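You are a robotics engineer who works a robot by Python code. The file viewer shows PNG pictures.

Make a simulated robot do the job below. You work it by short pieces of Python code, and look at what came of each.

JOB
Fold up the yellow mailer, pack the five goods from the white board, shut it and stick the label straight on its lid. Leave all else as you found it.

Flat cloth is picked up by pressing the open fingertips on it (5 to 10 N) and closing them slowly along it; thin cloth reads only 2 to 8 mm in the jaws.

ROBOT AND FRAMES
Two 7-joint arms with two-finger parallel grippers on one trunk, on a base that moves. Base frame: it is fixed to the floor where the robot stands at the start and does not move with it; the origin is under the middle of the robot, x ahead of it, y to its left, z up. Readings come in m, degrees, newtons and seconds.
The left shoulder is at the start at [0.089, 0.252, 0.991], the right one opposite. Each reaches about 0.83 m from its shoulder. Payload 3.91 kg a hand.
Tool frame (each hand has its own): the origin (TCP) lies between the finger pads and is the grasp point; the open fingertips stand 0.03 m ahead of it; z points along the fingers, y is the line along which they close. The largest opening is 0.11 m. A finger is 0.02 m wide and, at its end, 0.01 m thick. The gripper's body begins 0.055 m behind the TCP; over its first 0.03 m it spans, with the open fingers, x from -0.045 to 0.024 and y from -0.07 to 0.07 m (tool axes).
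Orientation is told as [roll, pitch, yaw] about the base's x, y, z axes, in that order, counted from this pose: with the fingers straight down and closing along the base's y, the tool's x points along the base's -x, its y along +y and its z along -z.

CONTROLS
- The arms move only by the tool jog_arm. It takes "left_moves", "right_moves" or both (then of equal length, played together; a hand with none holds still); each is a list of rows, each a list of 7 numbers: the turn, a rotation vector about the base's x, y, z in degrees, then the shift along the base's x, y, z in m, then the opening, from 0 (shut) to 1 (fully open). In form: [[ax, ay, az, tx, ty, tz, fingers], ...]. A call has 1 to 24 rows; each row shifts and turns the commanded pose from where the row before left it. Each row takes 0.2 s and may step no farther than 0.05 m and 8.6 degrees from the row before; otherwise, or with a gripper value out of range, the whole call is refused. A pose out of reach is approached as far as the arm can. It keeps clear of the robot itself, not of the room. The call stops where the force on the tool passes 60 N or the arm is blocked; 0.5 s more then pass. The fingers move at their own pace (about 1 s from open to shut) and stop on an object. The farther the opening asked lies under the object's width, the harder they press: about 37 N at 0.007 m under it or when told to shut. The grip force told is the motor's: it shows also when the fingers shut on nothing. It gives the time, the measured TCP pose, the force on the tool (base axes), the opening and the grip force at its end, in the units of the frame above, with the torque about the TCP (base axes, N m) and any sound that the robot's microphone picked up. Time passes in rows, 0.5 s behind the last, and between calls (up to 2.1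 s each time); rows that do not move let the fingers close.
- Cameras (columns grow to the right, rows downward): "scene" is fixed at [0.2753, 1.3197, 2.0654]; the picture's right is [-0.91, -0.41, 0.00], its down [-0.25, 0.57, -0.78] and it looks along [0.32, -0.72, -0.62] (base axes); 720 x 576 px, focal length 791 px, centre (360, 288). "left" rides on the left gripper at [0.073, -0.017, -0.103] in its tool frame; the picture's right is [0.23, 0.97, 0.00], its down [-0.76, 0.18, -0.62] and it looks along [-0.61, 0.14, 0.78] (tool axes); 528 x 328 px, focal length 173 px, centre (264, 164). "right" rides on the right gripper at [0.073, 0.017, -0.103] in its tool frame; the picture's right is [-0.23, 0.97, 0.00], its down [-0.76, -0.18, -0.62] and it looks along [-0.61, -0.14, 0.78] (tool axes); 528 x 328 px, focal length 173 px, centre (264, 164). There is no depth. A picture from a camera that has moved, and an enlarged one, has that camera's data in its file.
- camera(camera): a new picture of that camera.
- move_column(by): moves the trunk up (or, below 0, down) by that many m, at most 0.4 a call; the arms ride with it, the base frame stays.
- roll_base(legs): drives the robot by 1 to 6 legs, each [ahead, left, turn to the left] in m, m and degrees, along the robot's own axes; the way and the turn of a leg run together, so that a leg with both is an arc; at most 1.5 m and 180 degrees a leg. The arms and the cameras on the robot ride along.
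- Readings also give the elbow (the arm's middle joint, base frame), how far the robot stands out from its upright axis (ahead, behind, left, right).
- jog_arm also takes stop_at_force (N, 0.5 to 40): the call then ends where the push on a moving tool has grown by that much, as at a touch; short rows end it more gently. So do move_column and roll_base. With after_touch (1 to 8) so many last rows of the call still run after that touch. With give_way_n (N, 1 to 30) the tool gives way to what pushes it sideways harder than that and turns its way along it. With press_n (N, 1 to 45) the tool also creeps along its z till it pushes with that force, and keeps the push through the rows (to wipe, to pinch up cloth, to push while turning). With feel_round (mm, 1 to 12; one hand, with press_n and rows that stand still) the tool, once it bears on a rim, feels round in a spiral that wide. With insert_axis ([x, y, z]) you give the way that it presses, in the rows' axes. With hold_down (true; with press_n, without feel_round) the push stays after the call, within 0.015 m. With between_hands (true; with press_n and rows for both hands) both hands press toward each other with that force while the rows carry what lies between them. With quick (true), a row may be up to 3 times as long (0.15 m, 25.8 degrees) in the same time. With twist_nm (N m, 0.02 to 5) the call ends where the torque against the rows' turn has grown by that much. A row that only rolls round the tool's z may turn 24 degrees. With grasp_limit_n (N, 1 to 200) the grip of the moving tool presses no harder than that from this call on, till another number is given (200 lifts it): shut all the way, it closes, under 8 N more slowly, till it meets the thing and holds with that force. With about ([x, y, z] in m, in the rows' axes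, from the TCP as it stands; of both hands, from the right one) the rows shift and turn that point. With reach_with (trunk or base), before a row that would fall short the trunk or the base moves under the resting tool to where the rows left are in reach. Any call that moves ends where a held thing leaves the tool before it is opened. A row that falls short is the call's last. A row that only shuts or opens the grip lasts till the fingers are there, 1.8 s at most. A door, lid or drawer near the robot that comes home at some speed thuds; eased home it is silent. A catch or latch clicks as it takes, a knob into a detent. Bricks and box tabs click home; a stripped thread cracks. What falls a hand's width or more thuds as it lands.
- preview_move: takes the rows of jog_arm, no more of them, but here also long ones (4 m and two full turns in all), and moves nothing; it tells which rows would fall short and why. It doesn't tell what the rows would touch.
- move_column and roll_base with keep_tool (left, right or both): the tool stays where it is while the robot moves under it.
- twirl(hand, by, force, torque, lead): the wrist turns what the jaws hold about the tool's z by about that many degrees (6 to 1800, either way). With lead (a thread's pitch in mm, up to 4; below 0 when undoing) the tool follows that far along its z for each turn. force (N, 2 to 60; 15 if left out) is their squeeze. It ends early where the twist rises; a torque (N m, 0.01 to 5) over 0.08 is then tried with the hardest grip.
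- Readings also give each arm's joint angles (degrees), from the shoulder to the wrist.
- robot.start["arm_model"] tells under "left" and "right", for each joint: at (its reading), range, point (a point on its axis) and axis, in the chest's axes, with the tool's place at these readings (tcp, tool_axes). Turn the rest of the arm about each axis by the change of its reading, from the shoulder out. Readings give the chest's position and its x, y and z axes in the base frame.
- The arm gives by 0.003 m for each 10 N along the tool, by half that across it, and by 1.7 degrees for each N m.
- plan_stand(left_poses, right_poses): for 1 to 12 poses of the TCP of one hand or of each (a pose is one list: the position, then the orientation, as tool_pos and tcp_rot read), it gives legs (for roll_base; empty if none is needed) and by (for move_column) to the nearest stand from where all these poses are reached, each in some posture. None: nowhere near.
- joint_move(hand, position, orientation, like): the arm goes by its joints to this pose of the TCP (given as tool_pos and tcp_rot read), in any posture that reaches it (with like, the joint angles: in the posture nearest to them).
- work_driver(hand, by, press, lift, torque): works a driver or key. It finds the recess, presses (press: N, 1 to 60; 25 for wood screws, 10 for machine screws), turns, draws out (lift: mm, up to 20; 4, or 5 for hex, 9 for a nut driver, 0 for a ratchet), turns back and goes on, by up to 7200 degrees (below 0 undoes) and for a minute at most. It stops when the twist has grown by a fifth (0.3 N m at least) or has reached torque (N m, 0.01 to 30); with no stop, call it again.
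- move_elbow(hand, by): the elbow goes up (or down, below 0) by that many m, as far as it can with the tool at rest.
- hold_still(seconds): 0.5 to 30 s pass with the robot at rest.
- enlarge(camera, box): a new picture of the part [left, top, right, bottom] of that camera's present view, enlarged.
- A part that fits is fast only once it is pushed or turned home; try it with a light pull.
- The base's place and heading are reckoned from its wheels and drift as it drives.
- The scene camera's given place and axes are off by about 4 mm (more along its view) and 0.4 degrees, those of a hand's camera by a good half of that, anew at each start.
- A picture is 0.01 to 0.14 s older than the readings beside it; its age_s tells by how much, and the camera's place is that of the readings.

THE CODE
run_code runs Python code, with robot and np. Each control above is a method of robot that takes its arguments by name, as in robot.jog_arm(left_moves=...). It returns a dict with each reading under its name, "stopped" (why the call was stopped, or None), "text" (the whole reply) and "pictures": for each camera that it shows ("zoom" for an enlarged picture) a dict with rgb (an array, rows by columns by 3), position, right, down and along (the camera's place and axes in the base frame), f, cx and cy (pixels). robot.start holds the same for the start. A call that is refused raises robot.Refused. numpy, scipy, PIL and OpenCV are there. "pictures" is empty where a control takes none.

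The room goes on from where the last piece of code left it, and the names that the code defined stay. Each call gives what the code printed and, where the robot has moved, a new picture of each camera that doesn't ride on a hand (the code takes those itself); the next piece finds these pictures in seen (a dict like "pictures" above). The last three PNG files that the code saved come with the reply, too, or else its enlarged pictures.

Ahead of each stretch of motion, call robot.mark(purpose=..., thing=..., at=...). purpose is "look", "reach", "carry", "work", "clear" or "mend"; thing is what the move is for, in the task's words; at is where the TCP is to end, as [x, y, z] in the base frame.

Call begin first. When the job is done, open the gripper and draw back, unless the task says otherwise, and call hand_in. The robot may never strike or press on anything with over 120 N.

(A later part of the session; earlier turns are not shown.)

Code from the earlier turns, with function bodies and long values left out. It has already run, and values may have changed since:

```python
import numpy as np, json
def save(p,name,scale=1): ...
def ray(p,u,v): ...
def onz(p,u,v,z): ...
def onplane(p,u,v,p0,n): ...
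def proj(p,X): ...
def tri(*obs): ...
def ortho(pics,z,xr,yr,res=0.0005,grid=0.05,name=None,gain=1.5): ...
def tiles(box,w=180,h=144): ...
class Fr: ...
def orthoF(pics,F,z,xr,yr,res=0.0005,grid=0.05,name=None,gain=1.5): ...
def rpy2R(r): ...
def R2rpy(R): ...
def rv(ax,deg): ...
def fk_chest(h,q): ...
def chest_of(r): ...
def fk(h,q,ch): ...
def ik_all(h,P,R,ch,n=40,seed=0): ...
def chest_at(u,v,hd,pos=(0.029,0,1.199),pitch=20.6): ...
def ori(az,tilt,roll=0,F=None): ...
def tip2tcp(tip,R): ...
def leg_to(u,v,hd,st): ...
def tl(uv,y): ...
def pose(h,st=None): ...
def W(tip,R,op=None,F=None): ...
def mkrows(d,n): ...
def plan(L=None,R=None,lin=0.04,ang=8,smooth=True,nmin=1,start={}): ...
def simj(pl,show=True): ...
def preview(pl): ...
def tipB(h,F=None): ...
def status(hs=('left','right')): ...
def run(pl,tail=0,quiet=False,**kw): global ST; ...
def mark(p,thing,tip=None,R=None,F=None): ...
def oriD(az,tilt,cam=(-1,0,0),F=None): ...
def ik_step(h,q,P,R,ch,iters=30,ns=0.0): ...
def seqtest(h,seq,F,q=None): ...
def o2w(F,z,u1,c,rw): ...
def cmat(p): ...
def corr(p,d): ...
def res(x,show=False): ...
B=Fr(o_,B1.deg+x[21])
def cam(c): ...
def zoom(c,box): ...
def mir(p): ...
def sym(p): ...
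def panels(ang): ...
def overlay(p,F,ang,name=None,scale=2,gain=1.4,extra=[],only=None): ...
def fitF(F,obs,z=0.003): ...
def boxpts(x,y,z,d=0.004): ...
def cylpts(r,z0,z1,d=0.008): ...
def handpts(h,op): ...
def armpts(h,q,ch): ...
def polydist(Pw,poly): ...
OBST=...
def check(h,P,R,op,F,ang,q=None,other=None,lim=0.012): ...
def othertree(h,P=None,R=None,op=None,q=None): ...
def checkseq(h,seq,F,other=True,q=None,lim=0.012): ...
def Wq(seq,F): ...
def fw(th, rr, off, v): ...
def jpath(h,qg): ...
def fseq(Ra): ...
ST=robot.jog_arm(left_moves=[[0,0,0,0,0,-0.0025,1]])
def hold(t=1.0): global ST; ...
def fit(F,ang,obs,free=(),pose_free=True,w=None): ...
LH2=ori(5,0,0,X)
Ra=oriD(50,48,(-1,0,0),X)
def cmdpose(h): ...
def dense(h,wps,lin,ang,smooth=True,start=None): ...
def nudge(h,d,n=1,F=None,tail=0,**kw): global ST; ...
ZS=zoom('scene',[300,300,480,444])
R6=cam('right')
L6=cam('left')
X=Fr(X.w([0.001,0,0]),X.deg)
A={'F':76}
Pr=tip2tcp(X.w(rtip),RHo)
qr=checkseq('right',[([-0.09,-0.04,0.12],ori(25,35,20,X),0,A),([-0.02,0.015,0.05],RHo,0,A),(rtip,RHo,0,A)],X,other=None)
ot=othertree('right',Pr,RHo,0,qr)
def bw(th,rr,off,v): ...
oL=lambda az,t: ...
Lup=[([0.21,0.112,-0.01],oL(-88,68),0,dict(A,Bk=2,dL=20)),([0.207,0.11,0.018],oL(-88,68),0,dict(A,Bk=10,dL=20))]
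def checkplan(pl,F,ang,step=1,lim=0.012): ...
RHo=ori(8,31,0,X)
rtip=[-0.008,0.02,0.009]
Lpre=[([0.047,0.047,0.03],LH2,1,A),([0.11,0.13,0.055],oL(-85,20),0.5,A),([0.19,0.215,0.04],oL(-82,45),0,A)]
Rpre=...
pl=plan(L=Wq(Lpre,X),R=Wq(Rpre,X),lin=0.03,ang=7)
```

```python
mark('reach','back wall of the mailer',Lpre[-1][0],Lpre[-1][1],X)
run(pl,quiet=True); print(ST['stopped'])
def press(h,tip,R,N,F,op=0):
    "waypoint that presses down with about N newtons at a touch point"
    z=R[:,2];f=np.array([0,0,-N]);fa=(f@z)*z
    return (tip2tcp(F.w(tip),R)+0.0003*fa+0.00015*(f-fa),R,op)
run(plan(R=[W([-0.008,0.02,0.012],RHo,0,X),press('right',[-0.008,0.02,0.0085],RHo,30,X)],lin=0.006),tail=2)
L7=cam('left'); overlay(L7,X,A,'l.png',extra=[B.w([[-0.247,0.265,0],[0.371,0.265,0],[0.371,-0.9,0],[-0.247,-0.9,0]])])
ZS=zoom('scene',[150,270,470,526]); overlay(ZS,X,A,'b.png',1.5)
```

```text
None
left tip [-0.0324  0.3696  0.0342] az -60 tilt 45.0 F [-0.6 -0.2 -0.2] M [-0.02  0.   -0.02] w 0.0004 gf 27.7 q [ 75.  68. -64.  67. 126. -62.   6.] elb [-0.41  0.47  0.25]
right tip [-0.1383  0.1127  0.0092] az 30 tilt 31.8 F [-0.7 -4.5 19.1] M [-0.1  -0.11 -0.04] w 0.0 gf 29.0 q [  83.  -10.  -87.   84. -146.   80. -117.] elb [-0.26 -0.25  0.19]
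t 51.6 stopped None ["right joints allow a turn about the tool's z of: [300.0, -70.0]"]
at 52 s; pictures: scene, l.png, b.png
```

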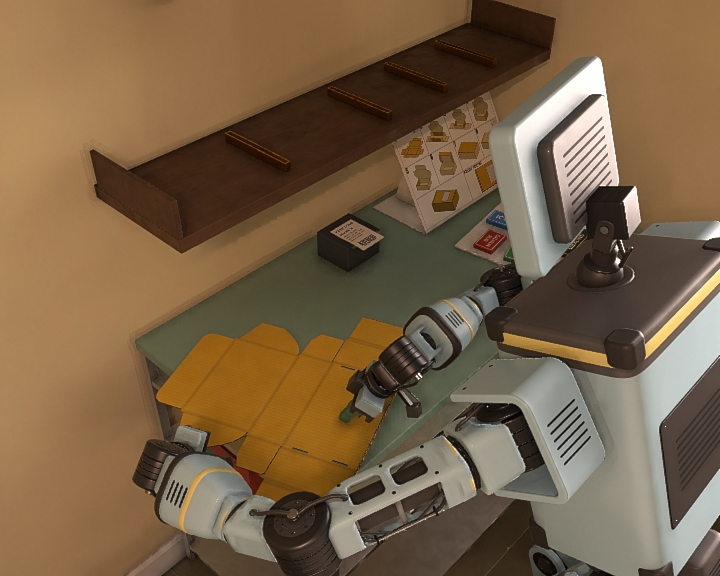

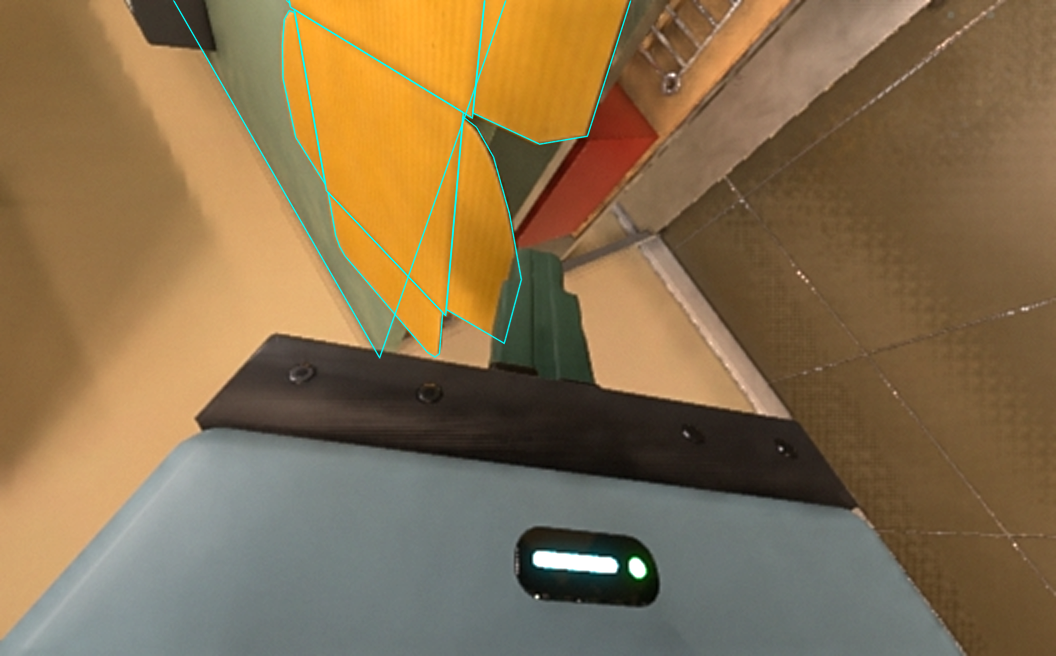

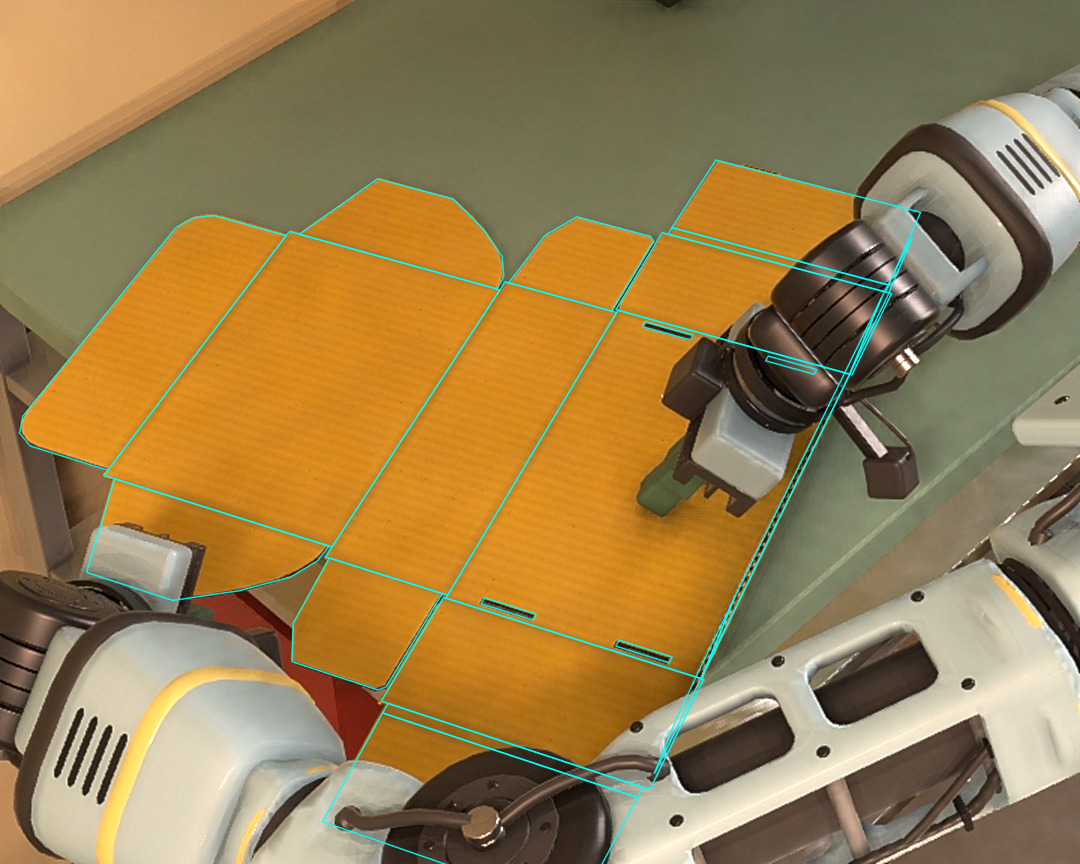

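```python
nudge('right',[0,-0.0007,-0.0045],2)
OBST['table']=([-0.247,-0.93,-0.03],[0.371,0.268,0])
Lpre=[([0.20,0.20,-0.025],oL(-82,55),0,A),([0.205,0.116,-0.048],oL(-82,67),0,A)]
Lup=[([0.205,0.116,-0.01],oL(-82,67),0,dict(A,Bk=2,dL=20)),([0.202,0.113,0.02],oL(-84,67),0,dict(A,Bk=10,dL=20))]
for th,rr,v,az,t in [(20,0.112,0.105,-88,68),(35,0.092,0.102,-96,68),(50,0.075,0.102,-104,68),(70,0.066,0.102,-109,66),(90,0.066,0.102,-110,62),(110,0.066,0.102,-108,56),(130,0.066,0.102,-105,52),(148,0.066,0.102,-103,50)]:
    Lup.append((bw(th,rr,0.011,v),oL(az,t),0,dict(A,Bk=th,lid=min(0,118-th))))
_=checkseq('left',Lpre+Lup[:3],X)
pl=plan(L=Wq(Lpre+Lup,X),lin=0.02,ang=4);preview(pl)
```

```text
right tip [-0.1382  0.1126  0.0092] az 30 tilt 32.2 F [-1.3 -6.6 26.4] M [-0.08 -0.16 -0.05] w 0.0 gf 28.8 q [  83.  -10.  -87.   84. -146.   79. -117.] elb [-0.26 -0.25  0.19]
t 52.2 stopped None ["right joints allow a turn about the tool's z of: [300.0, -70.0]"]
[ 0.2    0.2   -0.025] [ 61.  54. -44.  50. 125. -67.  -7.]  | 
[ 0.205  0.116 -0.048] [ 58.  38. -25.  41. 117. -70. -12.]  | f+~FRAME 23, f-~dL 7, f-~TABLE 11, f-~FRAME 19, body~dL 5, arm~iL 8
[ 0.205  0.116 -0.01 ] [ 54.  39. -15.  51. 108. -73.  -2.]  | f+~TABLE 10, f-~lid 5, f-~dL 0, f-~TABLE 6, body~dL 9
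[0.202 0.113 0.02 ] [ 54.  38. -10.  55. 103. -77.   3.]  | f+~lid 2, f+~dL 0, f-~lid 0, f-~dL 0, body~dL 8
[0.188 0.105 0.031] [ 54.  37.  -9.  57. 103. -81.   5.]  | f+~lid 3, f+~dL 0, f-~lid 0, f-~dL 0, body~dL 5
every row is in reach
at 52 s; pictures: scene
```

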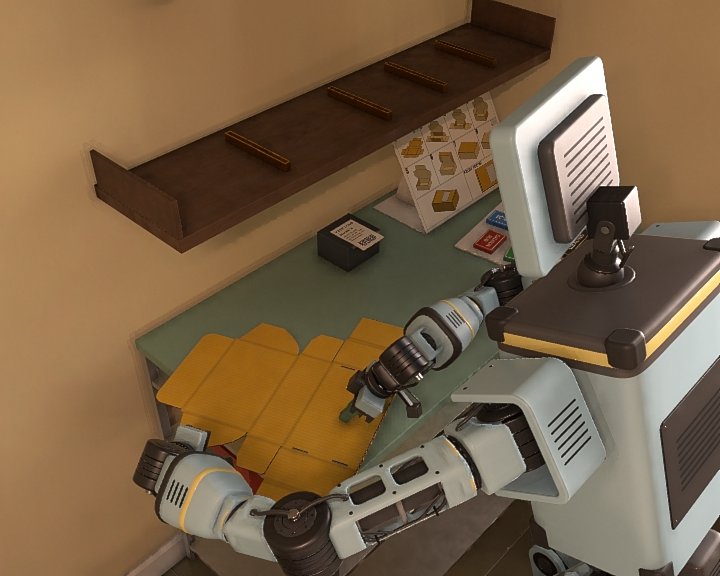

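```python
mark('work','back wall of the mailer',Lup[2][0],Lup[2][1],X)
run(plan(L=Wq(Lpre+Lup[:3],X),lin=0.015,ang=4),tail=2)
L7=cam('left'); overlay(L7,X,dict(A,Bk=20),'l.png')
ZS=zoom('scene',[150,270,470,526]); overlay(ZS,X,dict(A,Bk=20),'b.png',1.5)
```

```text
left tip [0.0113 0.272  0.0305] az -65 tilt 68.0 F [ 3.1 10.  -3.9] M [-0.09 -0.22  0.16] w 0.0004 gf 28.3 q [ 65.  52. -49.  57. 138. -65.  -5.] elb [-0.37  0.42  0.19]
right tip [-0.138   0.1126  0.0092] az 29 tilt 32.0 F [-1.2 -8.3 27.3] M [-0.15 -0.14 -0.06] w 0.0 gf 28.4 q [  82.  -10.  -86.   85. -147.   80. -117.] elb [-0.26 -0.25  0.18]
t 56.1 stopped None ["left joints allow a turn about the tool's z of: [170.0, -180.0]"]
at 56 s; pictures: scene, l.png, b.png
```

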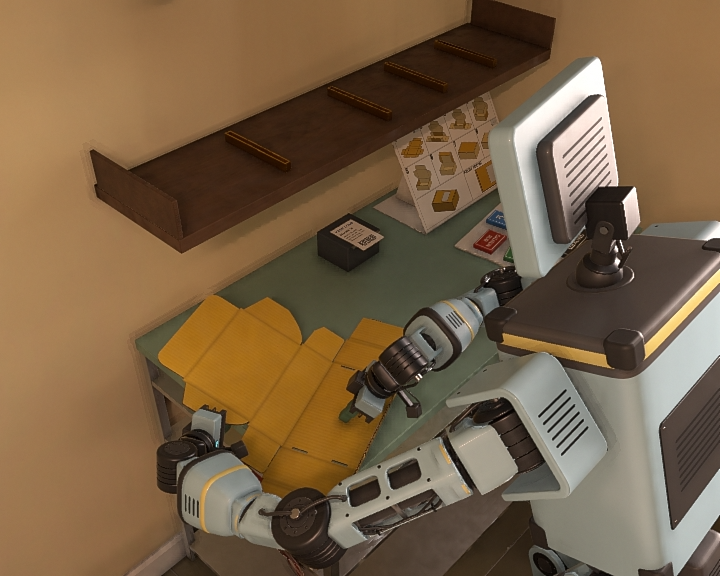

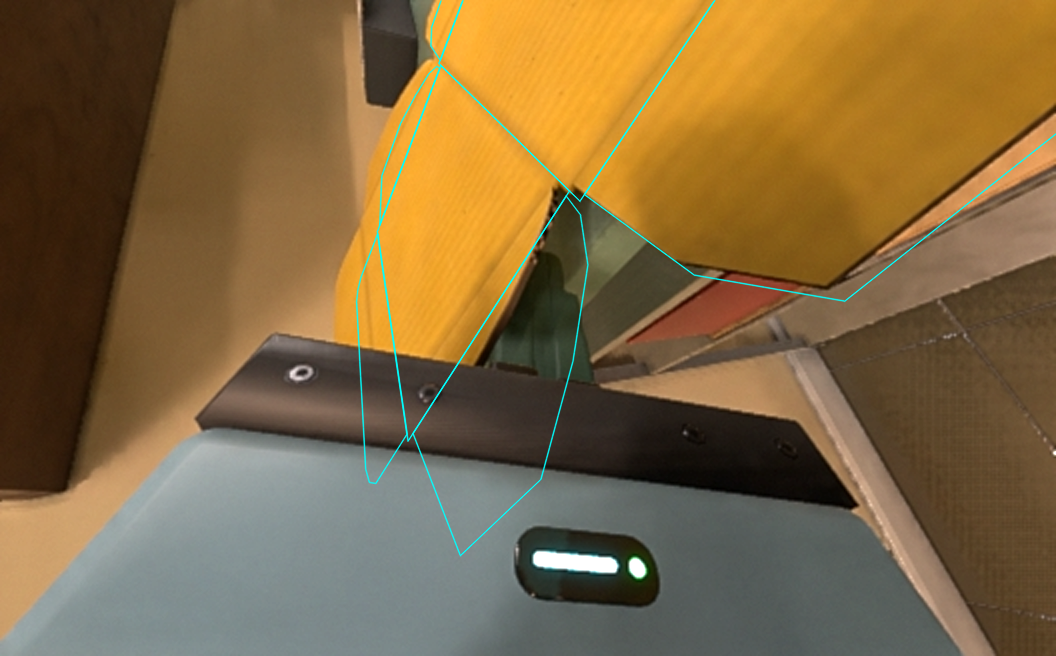

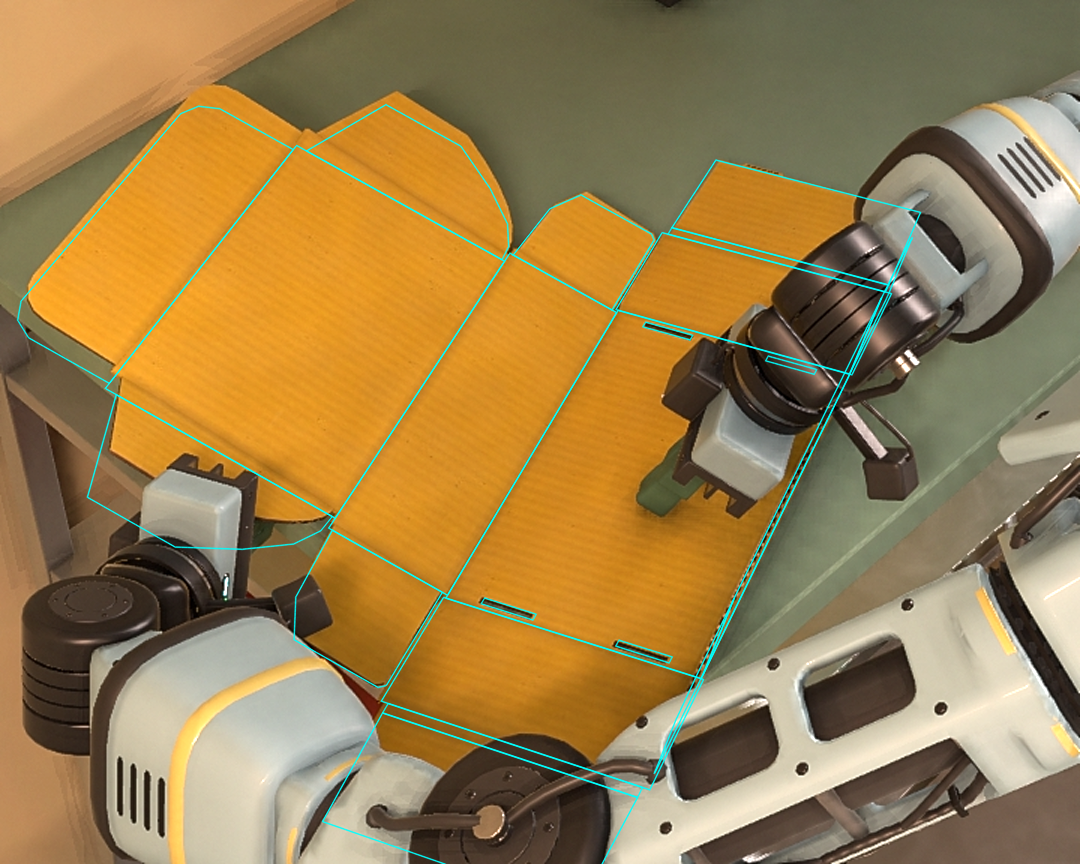

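```python
def hm(h,p,ax,F=None,st=None):
    F=F or X; st=st or ST; P,R=pose(h,st); f=np.array(st[h+'_contact_force']);m=np.array(st[h+'_moment'])
    return float((F.R@np.array(ax,float))@(np.cross(P-F.w(p),f)+m))
hold(0.5)
print('hinge moment',hm('left',[0.079,0,0.003],[0,1,0]))
P,R=pose('left');f=np.array(ST['left_contact_force']);m=np.array(ST['left_moment'])
print('F tool',R.T@f,'closest point of line of action (tool)',R.T@(np.cross(f,m)/(f@f)))
X,A2=fit(X,dict(A,Bk=22),[('lid',1,ZS,(111/1.5,372/1.5)),('lid',2,ZS,(305/1.5,130/1.5)),('eBR',3,ZS,(586/1.5,192/1.5)),('dL',5,ZS,(110/1.5,449/1.5)),('Bk',1,L7,(570/2,188/2)),('eBL',3,L7,(829/2,286/2))],free=['Bk','lid','dL','eBL'],pose_free=False)
print(check('left',P,R,0,X,A2))
```

```text
left tip [0.0113 0.272  0.0305] az -65 tilt 68.0 F [ 2.2 10.8 -2.4] M [-0.11 -0.21  0.14] w 0.0004 gf 28.4 q [ 65.  52. -49.  57. 138. -65.  -5.] elb [-0.37  0.42  0.19]
right tip [-0.1379  0.1127  0.0092] az 30 tilt 32.2 F [-1.3 -6.6 27.6] M [-0.12 -0.15 -0.07] w 0.0 gf 28.7 q [  82.  -10.  -86.   85. -147.   80. -117.] elb [-0.26 -0.25  0.18]
t 56.6 stopped None []
hinge moment 0.34877478193778044
F tool [-6.3683  5.6923 -7.3248] closest point of line of action (tool) [-0.0072 -0.0063  0.0014]
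pose [-0.1254  0.0984 21.8904] {'F': 76, 'Bk': 24.6, 'lid': -0.6, 'dL': 24.5, 'eBL': 3.8} res mm [ 0.1  0.1 -1.3 -0.6 -1.8 -1.  -0.1 -0.1 -1.1  1.6  0.9 -0.6]
f-~lid 4, f-~dL 0, body~dL 0
at 57 s; pictures: scene
```

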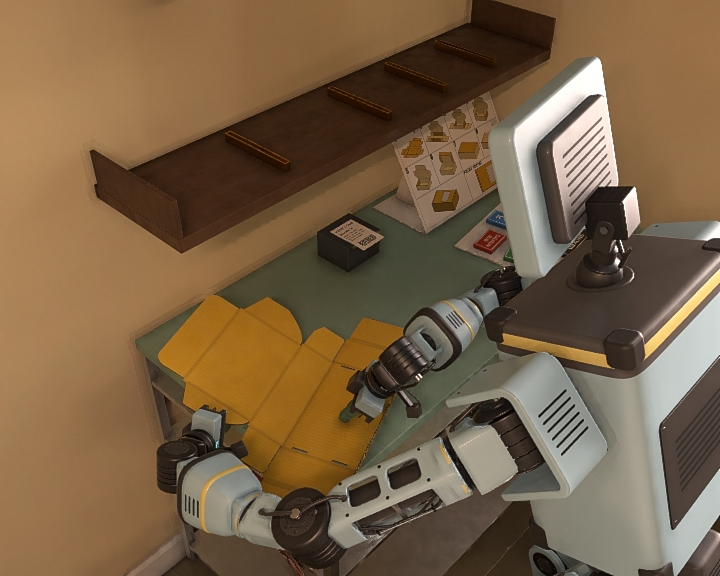

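```python
Lup=[]
for th,rr,v,az,t in [(35,0.10,0.109,-93,68),(50,0.082,0.108,-102,68),(70,0.068,0.106,-109,66),(90,0.066,0.104,-110,62)]:
    Lup.append((bw(th,rr,0.012,v),oL(az,t),0,dict(A,Bk=th)))
mark('work','back wall of the mailer',Lup[-1][0],Lup[-1][1],X)
run(plan(L=Wq(Lup,X),lin=0.010,ang=3),tail=2,stop_at_force=22)
print('hinge moment',hm('left',[0.079,0,0.003],[0,1,0]))
L7=cam('left'); overlay(L7,X,dict(A,Bk=90),'l.png')
ZS=zoom('scene',[170,220,490,476]); overlay(ZS,X,dict(A,Bk=90),'b.png',1.5)
```

```text
left tip [-0.0799  0.2357  0.073 ] az -87 tilt 62.9 F [ 0.8 18.6  3.7] M [-0.26 -0.25  0.4 ] w 0.0004 gf 28.0 q [ 68.  61. -54.  74. 136. -76.   8.] elb [-0.39  0.45  0.22]
right tip [-0.1381  0.112   0.0086] az 29 tilt 31.9 F [ -2.5 -13.6  27.7] M [-0.36 -0.11 -0.1 ] w 0.0 gf 28.9 q [  83.   -9.  -86.   85. -147.   81. -117.] elb [-0.26 -0.25  0.18]
t 61.2 stopped None ["left joints allow a turn about the tool's z of: [190.0, -170.0]"]
hinge moment 0.41985354485380433
at 61 s; pictures: scene, l.png, b.png
```

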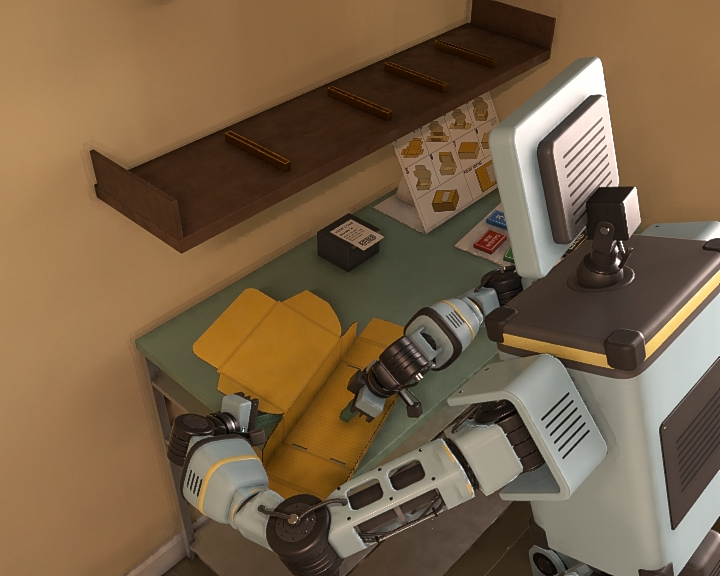

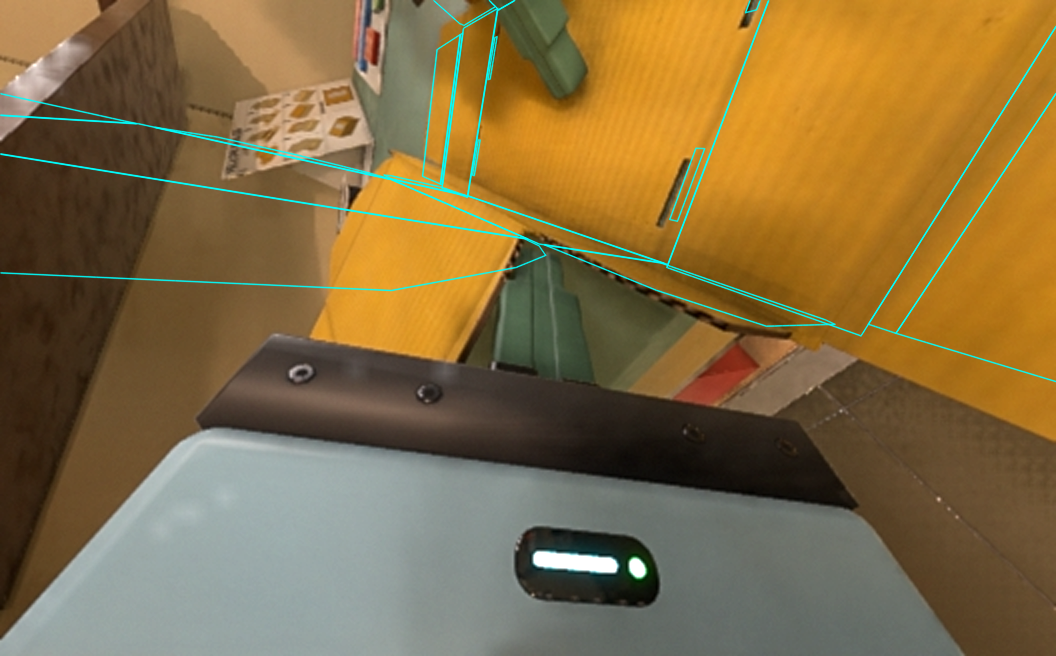

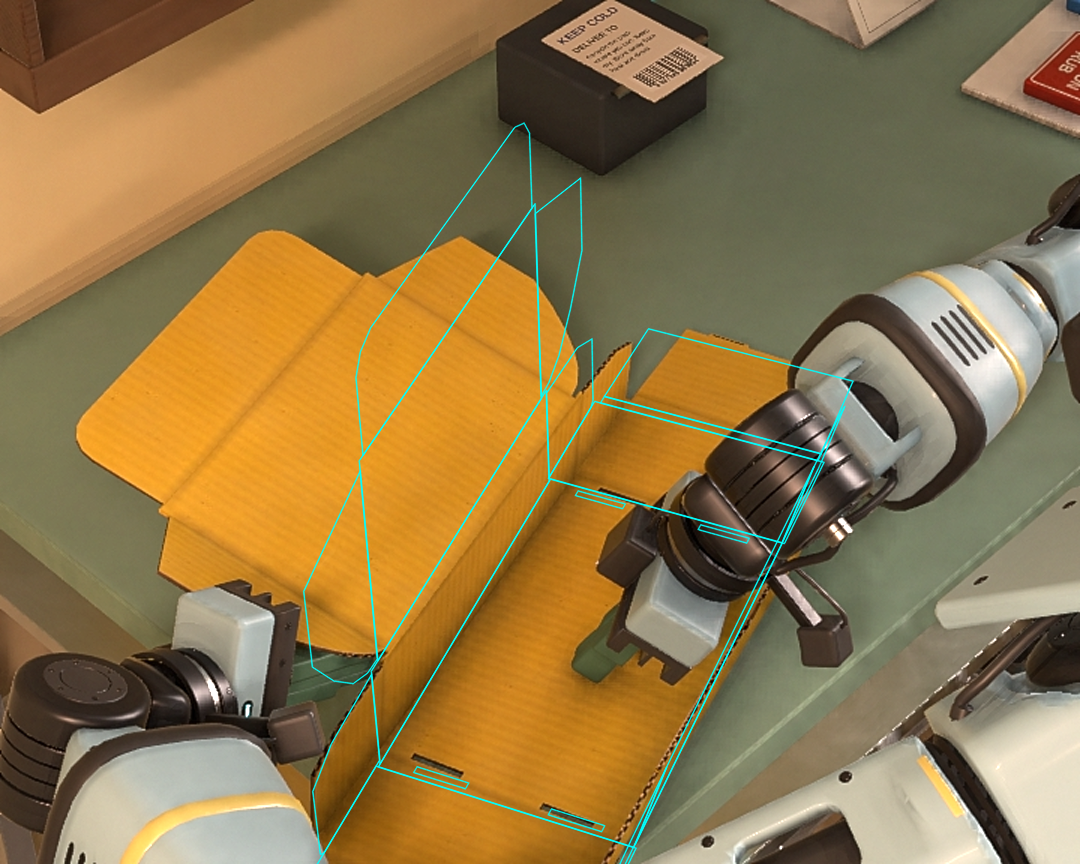

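```python
X,A2=fit(X,dict(A,Bk=90,lid=-60,dL=25),[('lid',1,ZS,(160/1.5,511/1.5)),('lid',2,ZS,(366/1.5,272/1.5)),('eBR',3,ZS,(630/1.5,343/1.5)),('dL',5,ZS,(159/1.5,570/1.5)),('Bk',1,L7,(531/2,235/2)),
 ('bot',(0.0425,0.123),ZS,(438/1.5,766/1.5)),('bot',(-0.0425,0.123),ZS,(566/1.5,815/1.5)),('iR',2,ZS,(687/1.5,330/1.5)),('bot',(0.026,0.123),L7,(686/2,160/2)),('bot',(0.059,0.123),L7,(660/2,225/2))],free=['Bk','lid','dL'])
P,R=pose('left');print(tipB('left',X),tipB('right',X),check('left',P,R,0,X,A2))
f=np.array(ST['left_contact_force']);m=np.array(ST['left_moment'])
print('F tool',R.T@f,'closest point of line of action (tool)',R.T@(np.cross(f,m)/(f@f)))
print('flap outline in tool frame',((X.w(panels(A2)['dL'])-P)@R).round(3))
z=zoom('scene',[200,370,300,450]);overlay(z,X,None,'a.png',1.5)
```

```text
pose [-0.1278  0.0944 17.7638] {'F': 76, 'Bk': 95.4, 'lid': -76.5, 'dL': 32.0} res mm [-0.1 -0.6  0.4  0.5  0.4 -1.3 -0.7 -0.4 -0.5 -0.8 -0.1  0.9  1.2  1.4 -0.9  0.5  0.4 -0.3 -1.1  1.3]
[0.0888 0.1199 0.073 ] [-0.0044  0.0199  0.0086] f+~Bk 6, f+~lid 10, f+~eBL 6, f+~dL 10, f-~Bk 7, f-~lid 1, f-~eBL 7, f-~dL 0, body~dL 1
F tool [ -2.4914   4.8301 -18.233 ] closest point of line of action (tool) [-0.0205 -0.0171 -0.0017]
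flap outline in tool frame [[ 0.016 -0.009  0.032]
 [ 0.02  -0.01   0.02 ]
 [ 0.019 -0.013  0.001]
 [ 0.007 -0.021 -0.025]
 [-0.013 -0.032 -0.056]
 [-0.064 -0.05  -0.077]
 [-0.111 -0.056 -0.022]]
at 61 s; pictures: a.png
```

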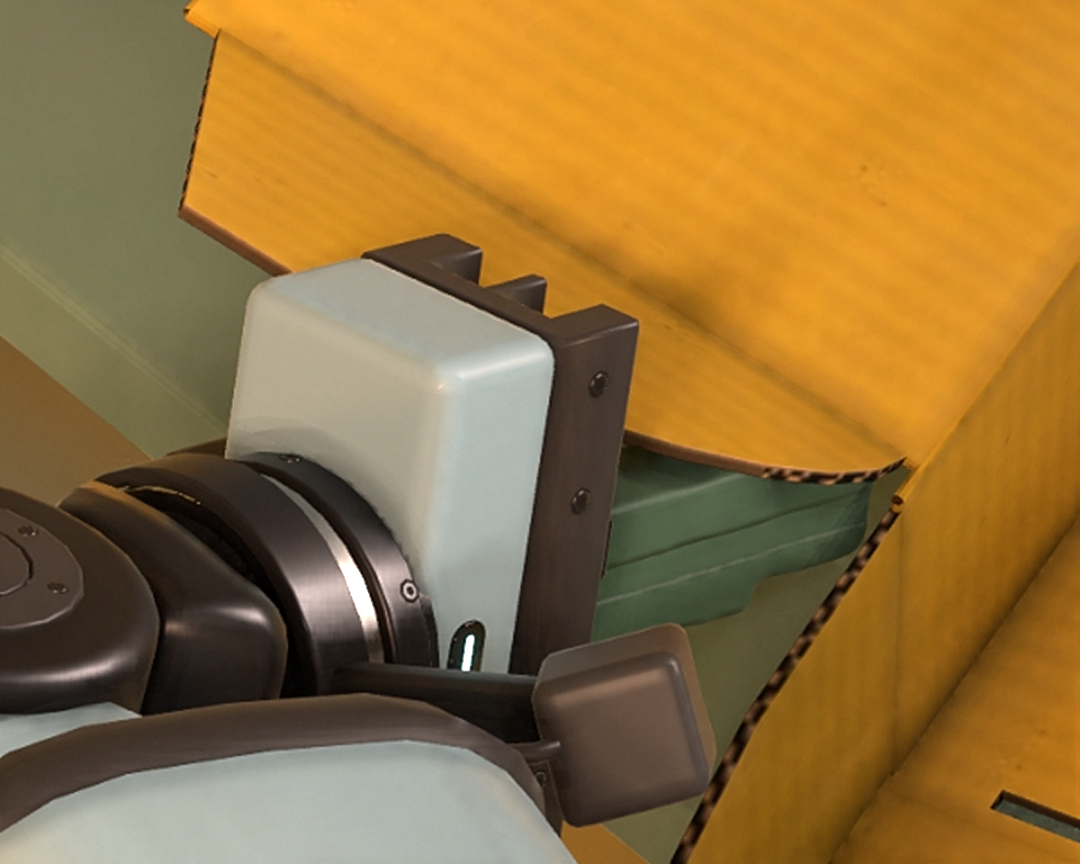

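```python
oL=lambda az,t:oriD(az,t,(-1,0,0),X)
seq=[([0.090,0.121,0.066],oL(-104,74),0,dict(A2)),([0.092,0.116,0.058],oL(-102,82),0,dict(A,Bk=88,lid=-50,dL=5))]
_=checkseq('left',seq+[([0.092,0.116,0.058],oL(-102,82),0,dict(A,Bk=88,lid=l,dL=5)) for l in (-70,-30,-15)],X)
pl=plan(L=Wq(seq,X),lin=0.006,ang=3);preview(pl)
```

```text
[0.09  0.121 0.066] [ 55.  52. -32.  67. 133. -85.   0.]  | f+~Bk 6, f+~eBL 6, f-~Bk 7, f-~lid 9, f-~eBL 7, f-~dL 9, body~dL 6
[0.092 0.116 0.058] [ 49.  43. -17.  62. 128. -91.  -2.]  | f+~Bk 1, f+~eBL 3, f-~Bk 1, f-~eBL 3, f-~dL 10, body~eBL 9, body~dL 4
[0.092 0.116 0.058] [ 48.  40. -12.  62. 123. -93.  -0.]  | f+~Bk 1, f+~eBL 3, f-~Bk 1, f-~eBL 3, f-~dL 8, body~eBL 9, body~dL 9
[0.092 0.116 0.058] [ 48.  39. -10.  62. 121. -94.   0.]  | f+~Bk 1, f+~eBL 3, f-~Bk 1, f-~eBL 3, f-~dL 11, body~eBL 9
[0.092 0.116 0.058] [ 47.  39.  -9.  62. 121. -95.   1.]  | f+~Bk 1, f+~eBL 3, f-~Bk 1, f-~eBL 3, body~eBL 9
every row is in reach
at 61 s; pictures: scene
```

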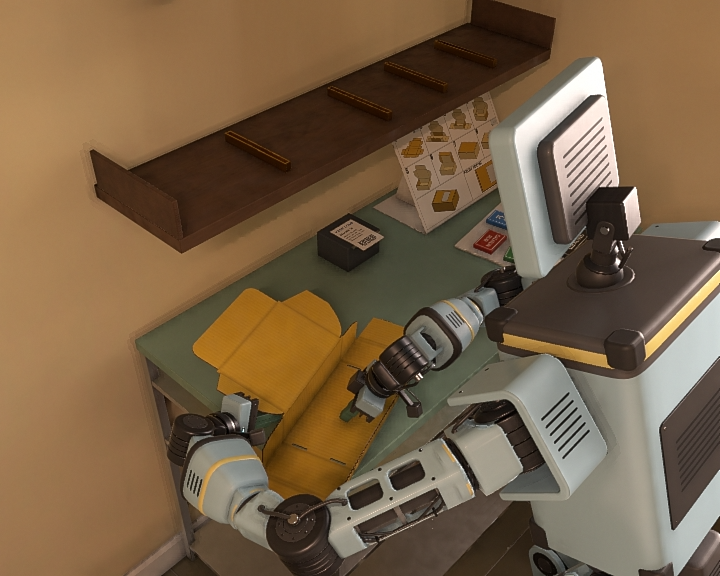

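```python
mark('mend','back wall of the mailer',seq[-1][0],seq[-1][1],X)
run(pl,tail=3)
print('hinge moment',hm('left',[0.079,0,0.003],[0,1,0]))
L7=cam('left'); overlay(L7,X,dict(A,Bk=88,lid=-35),'l.png')
ZS=zoom('scene',[170,220,490,476]); overlay(ZS,X,dict(A,Bk=88,lid=-35),'b.png',1.5)
```

```text
left tip [-0.0749  0.2272  0.0569] az -85 tilt 81.0 F [4.6 2.3 1. ] M [ 0.03 -0.08  0.18] w 0.0004 gf 27.9 q [ 58.  53. -44.  62. 147. -83. -10.] elb [-0.39  0.42  0.17]
right tip [-0.1381  0.112   0.0087] az 29 tilt 32.0 F [ -2.  -11.6  27.6] M [-0.25 -0.12 -0.1 ] w 0.0 gf 28.5 q [  82.  -10.  -86.   85. -147.   80. -117.] elb [-0.26 -0.25  0.18]
t 63.3 stopped None ["left joints allow a turn about the tool's z of: [170.0, -190.0]"]
hinge moment 0.1991741726538826
at 63 s; pictures: scene, l.png, b.png
```

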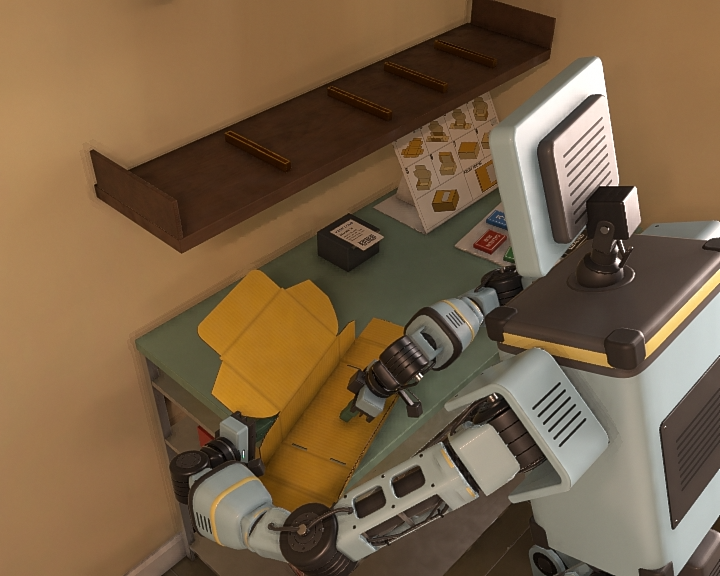

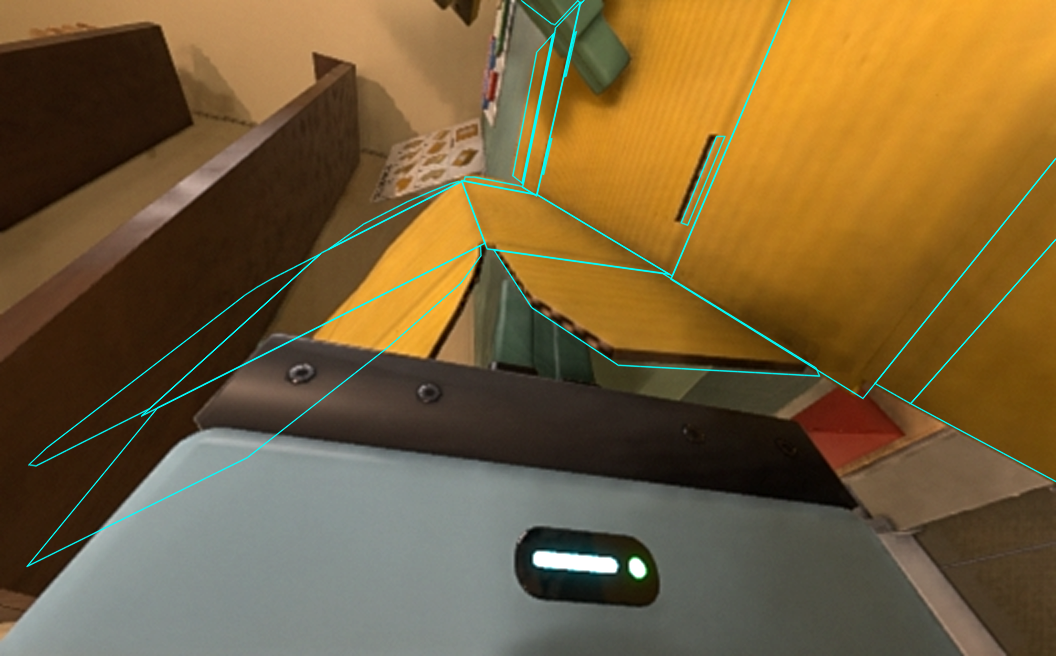

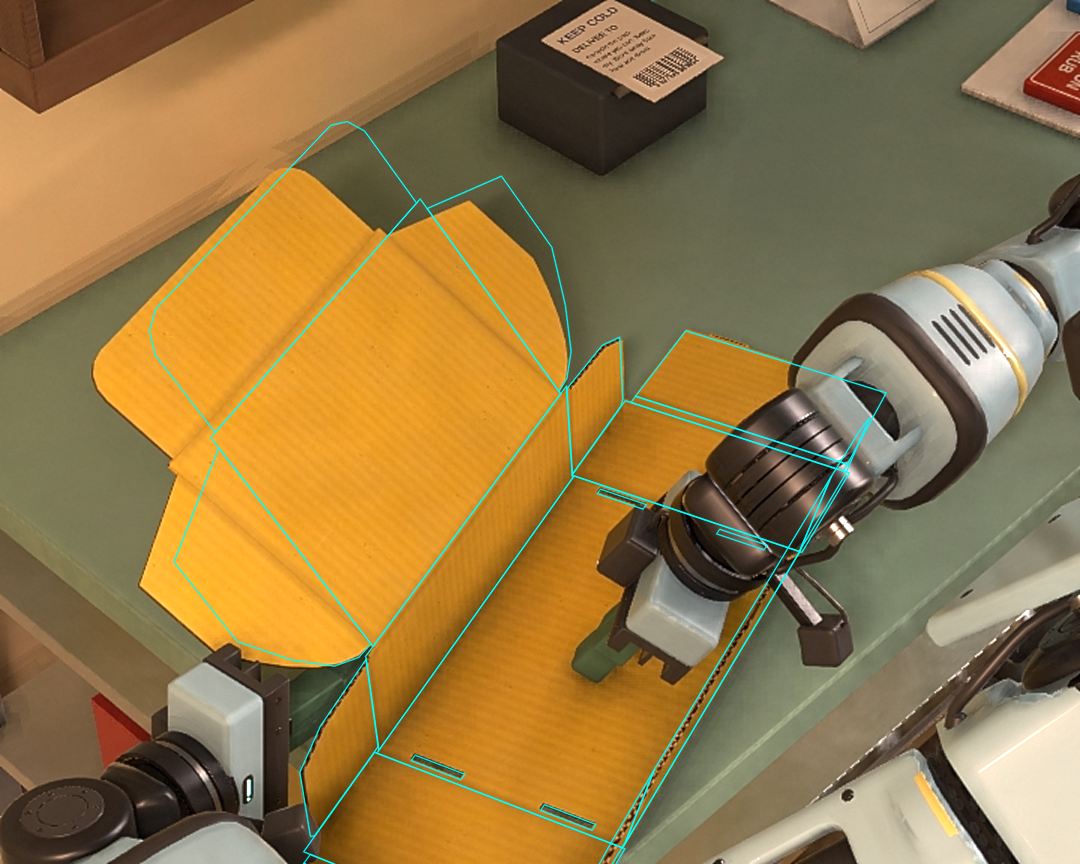

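```python
X,A2=fit(X,dict(A,Bk=88,lid=-50,dL=5),[('lid',1,ZS,(169/1.5,464/1.5)),('lid',2,ZS,(379/1.5,228/1.5)),('eBR',3,ZS,(620/1.5,338/1.5)),('dL',5,ZS,(140/1.5,584/1.5)),('Bk',1,L7,(487/2,246/2)),
 ('bot',(0.0425,0.123),ZS,(438/1.5,766/1.5)),('bot',(-0.0425,0.123),ZS,(566/1.5,815/1.5)),('iR',2,ZS,(687/1.5,330/1.5)),('bot',(0.026,0.123),L7,(713/2,136/2)),('bot',(0.059,0.123),L7,(679/2,221/2))],free=['Bk','lid','dL'])
P,R=pose('left');print(tipB('left',X),check('left',P,R,0,X,A2))
Lup=[]
for th,rr,v,az,t in [(100,0.058,0.114,-102,81),(115,0.061,0.112,-102,78),(130,0.062,0.111,-101,72),(145,0.062,0.110,-100,63),(158,0.061,0.110,-100,56)]:
    Lup.append((bw(th,rr,0.0125,v),oL(az,t),0,dict(A,Bk=th,lid=-48,dL=5)))
_=checkseq('left',Lup,X)
for l in (-48,-60): print(check('right',*pose('right'),0,X,dict(A,Bk=156,lid=l),ST['right_joint angles']))
pl=plan(L=Wq(Lup,X),lin=0.008,ang=3);preview(pl)
```

```text
pose [-0.1269  0.0929 17.7396] {'F': 76, 'Bk': 89.0, 'lid': -54.1, 'dL': -2.2} res mm [ 0.  -0.  -0.3 -0.2  1.3 -1.3 -0.5 -0.5 -0.  -0.3  0.4 -0.5  1.6  0.1 -0.4 -0.5  2.   0.8  1.2  1.5]
[0.0905 0.112  0.0569] f+~Bk 1, f+~eBL 3, f-~Bk 1, f-~eBL 3, f-~dL 7, body~eBL 7, body~dL 2
[0.081 0.114 0.062] [ 51.  52. -34.  67. 142. -82.  -6.]  | f+~Bk 1, f+~eBL 3, f-~Bk 3, f-~lid 10, f-~eBL 5, f-~dL 9, body~eBL 9, body~dL 6
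[0.065 0.112 0.064] [ 45.  52. -24.  75. 134. -81.   0.]  | f+~Bk 0, f+~eBL 3, f-~Bk 4, f-~lid 9, f-~eBL 7, f-~dL 9, body~eBL 8, body~dL 3
[0.049 0.111 0.059] [ 37.  49. -13.  83. 122. -81.   9.]  | f+~Bk 0, f+~lid 12, f+~eBL 3, f-~Bk 5, f-~lid 10, f-~eBL 9, f-~dL 11, body~eBL 9, body~dL 7
[0.035 0.11  0.049] [ 34.  51. -10.  92. 113. -79.  18.]  | f+~Bk 0, f+~lid 11, f+~eBL 4, f-~Bk 8, f-~lid 11
[0.027 0.11  0.037] [ 34.  53. -13.  96. 108. -77.  23.]  | f+~Bk 2, f+~lid 12, f+~eBL 7, f-~Bk 10
f+~bot 1, f+~TABLE 4, f-~bot 1, f-~lid 12, f-~TABLE 4, body~F 9, body~lid 0
f+~bot 1, f+~TABLE 4, f-~bot 1, f-~TABLE 4, body~F 9, body~lid 9
every row is in reach
at 63 s; pictures: scene
```

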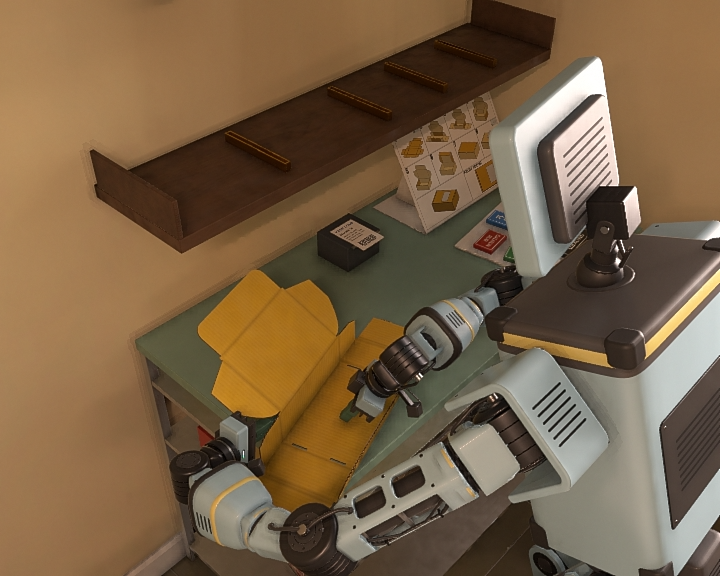

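```python
nudge('right',[-0.0003,-0.003,-0.0015],1)
Lup=[]
for th,rr,v,az,t in [(98,0.057,0.117,-102,83),(114,0.060,0.116,-102,81),(130,0.062,0.114,-101,74)]:
    Lup.append((bw(th,rr,0.0125,v),oL(az,t),0,dict(A,Bk=th,lid=-48,dL=5)))
mark('work','back wall of the mailer',Lup[-1][0],Lup[-1][1],X)
run(plan(L=Wq(Lup,X),lin=0.008,ang=3),tail=2,stop_at_force=15)
print('hinge moment',hm('left',[0.079,0,0.003],[0,1,0]))
L7=cam('left'); overlay(L7,X,dict(A,Bk=128,lid=-45),'l.png')
ZS=zoom('scene',[170,220,490,476]); overlay(ZS,X,dict(A,Bk=128,lid=-45),'b.png',1.5)
```

```text
right tip [-0.1381  0.1119  0.0087] az 30 tilt 32.3 F [-1.1 -5.4 30.5] M [-0.06 -0.2  -0.08] w 0.0 gf 28.6 q [  82.   -9.  -86.   85. -147.   80. -117.] elb [-0.26 -0.25  0.18]
t 63.9 stopped None ["right joints allow a turn about the tool's z of: [300.0, -80.0]"]
left tip [-0.1161  0.2169  0.059 ] az -83 tilt 74.0 F [ 3.1  1.2 -0.7] M [-0.01 -0.01  0.1 ] w 0.0004 gf 28.5 q [ 46.  61. -35.  82. 141. -72.  -2.] elb [-0.44  0.45  0.18]
right tip [-0.1381  0.112   0.0087] az 30 tilt 32.5 F [-0.4 -4.4 29.9] M [-0.01 -0.2  -0.02] w 0.0 gf 29.1 q [  82.   -9.  -86.   85. -147.   80. -117.] elb [-0.26 -0.26  0.18]
t 66.3 stopped None ["left joints allow a turn about the tool's z of: [180.0, -190.0]"]
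hinge moment 0.1838157309430842
at 66 s; pictures: scene, l.png, b.png
```

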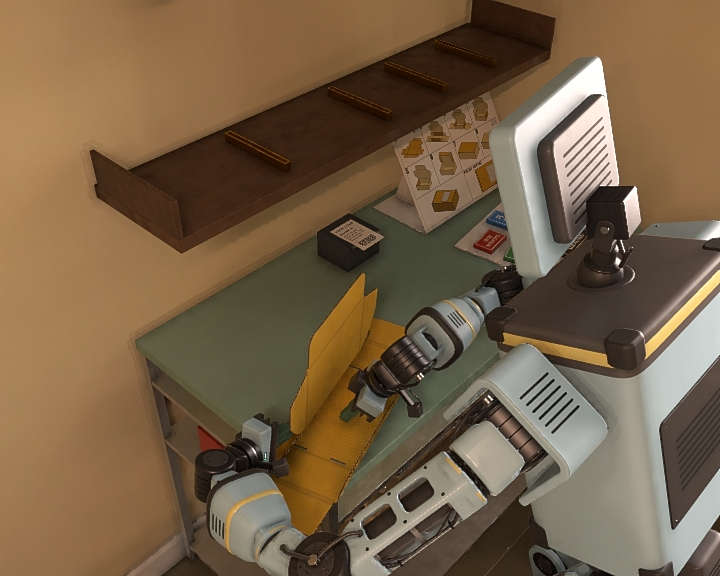

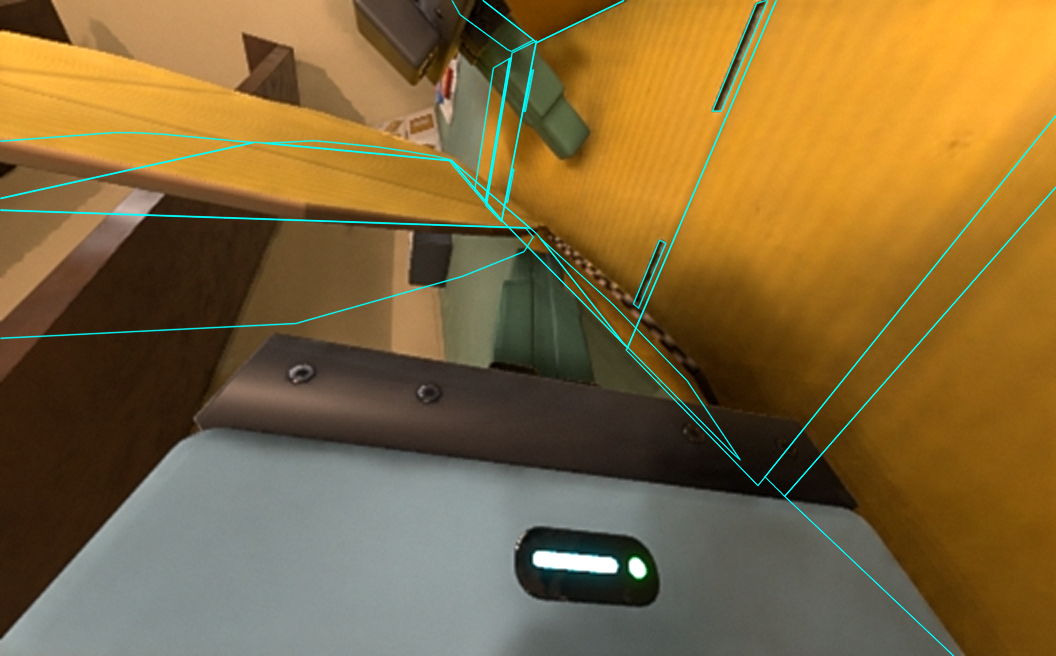

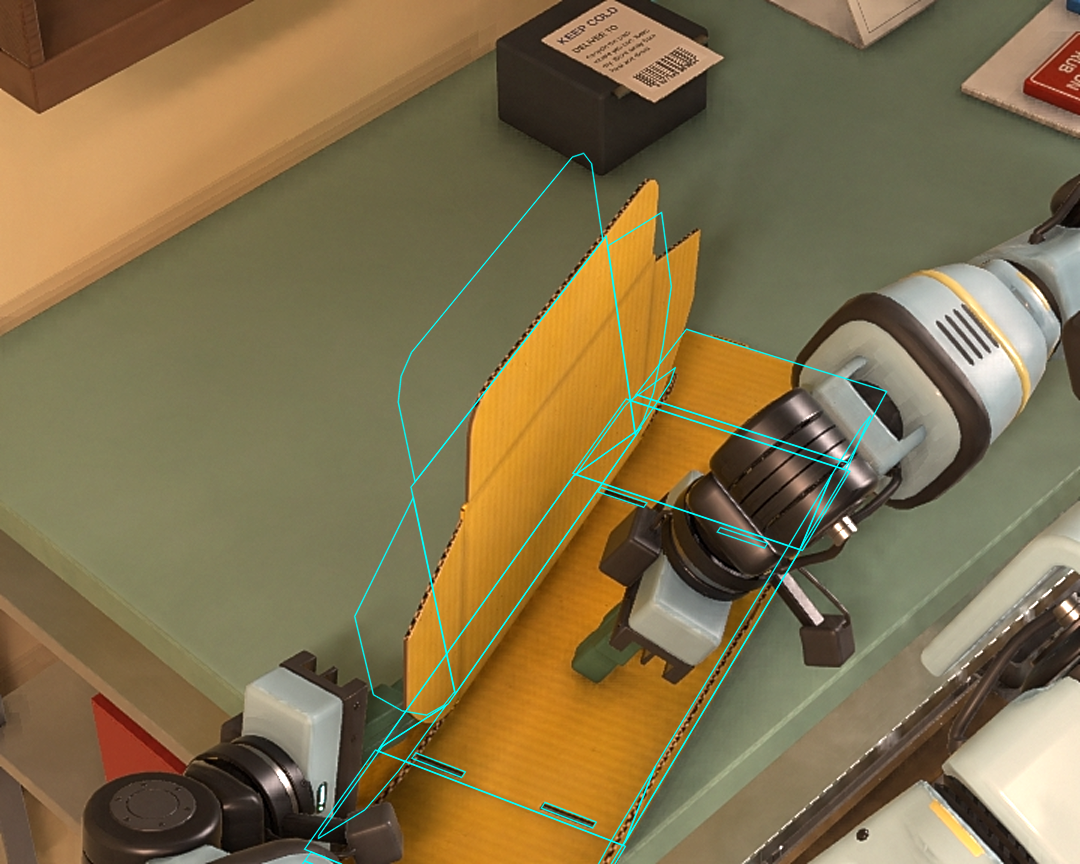

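```python
Lup=[]
for th,rr,v,az,t in [(143,0.063,0.112,-100,66),(157,0.062,0.112,-100,60)]:
    Lup.append((bw(th,rr,0.0125,v),oL(az,t),0,dict(A,Bk=th,lid=-48,dL=5)))
mark('work','back wall of the mailer',Lup[-1][0],Lup[-1][1],X)
run(plan(L=Wq(Lup,X),lin=0.005,ang=2.5),tail=3,stop_at_force=14)
print('hinge moment',hm('left',[0.079,0,0.003],[0,1,0]),tipB('left',X))
L7=cam('left'); overlay(L7,X,dict(A,Bk=152,lid=-45),'l.png')
ZS=zoom('scene',[170,220,490,476]); overlay(ZS,X,dict(A,Bk=152,lid=-45),'b.png',1.5)
```

```text
left tip [-0.1249  0.212   0.0506] az -81 tilt 62.2 F [ 3.3 -0.1  3.3] M [-0.08 -0.03  0.05] w 0.0004 gf 28.0 q [ 46.  67. -38.  93. 131. -63.   9.] elb [-0.45  0.47  0.21]
right tip [-0.1379  0.1126  0.0092] az 30 tilt 32.7 F [-1.4 -0.9  2. ] M [0.01 0.06 0.01] w 0.0 gf 28.5 q [  83.   -9.  -87.   86. -147.   80. -117.] elb [-0.26 -0.26  0.18]
t 68.3 stopped stopped in row 7 (left hand): the force on the tool changed by as much as was asked; the commanded pose now lies on the row's line, as far along as the tool got ["left joints allow a turn about the tool's z of: [190.0, -170.0]", "stopped in row 7 (left hand): the force on the tool changed by as much as was asked; the commanded pose now lies on the row's line, as far along as the tool got"]
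hinge moment 0.31207319521746796 [0.0382 0.1128 0.0506]
at 69 s; pictures: scene, l.png, b.png
```

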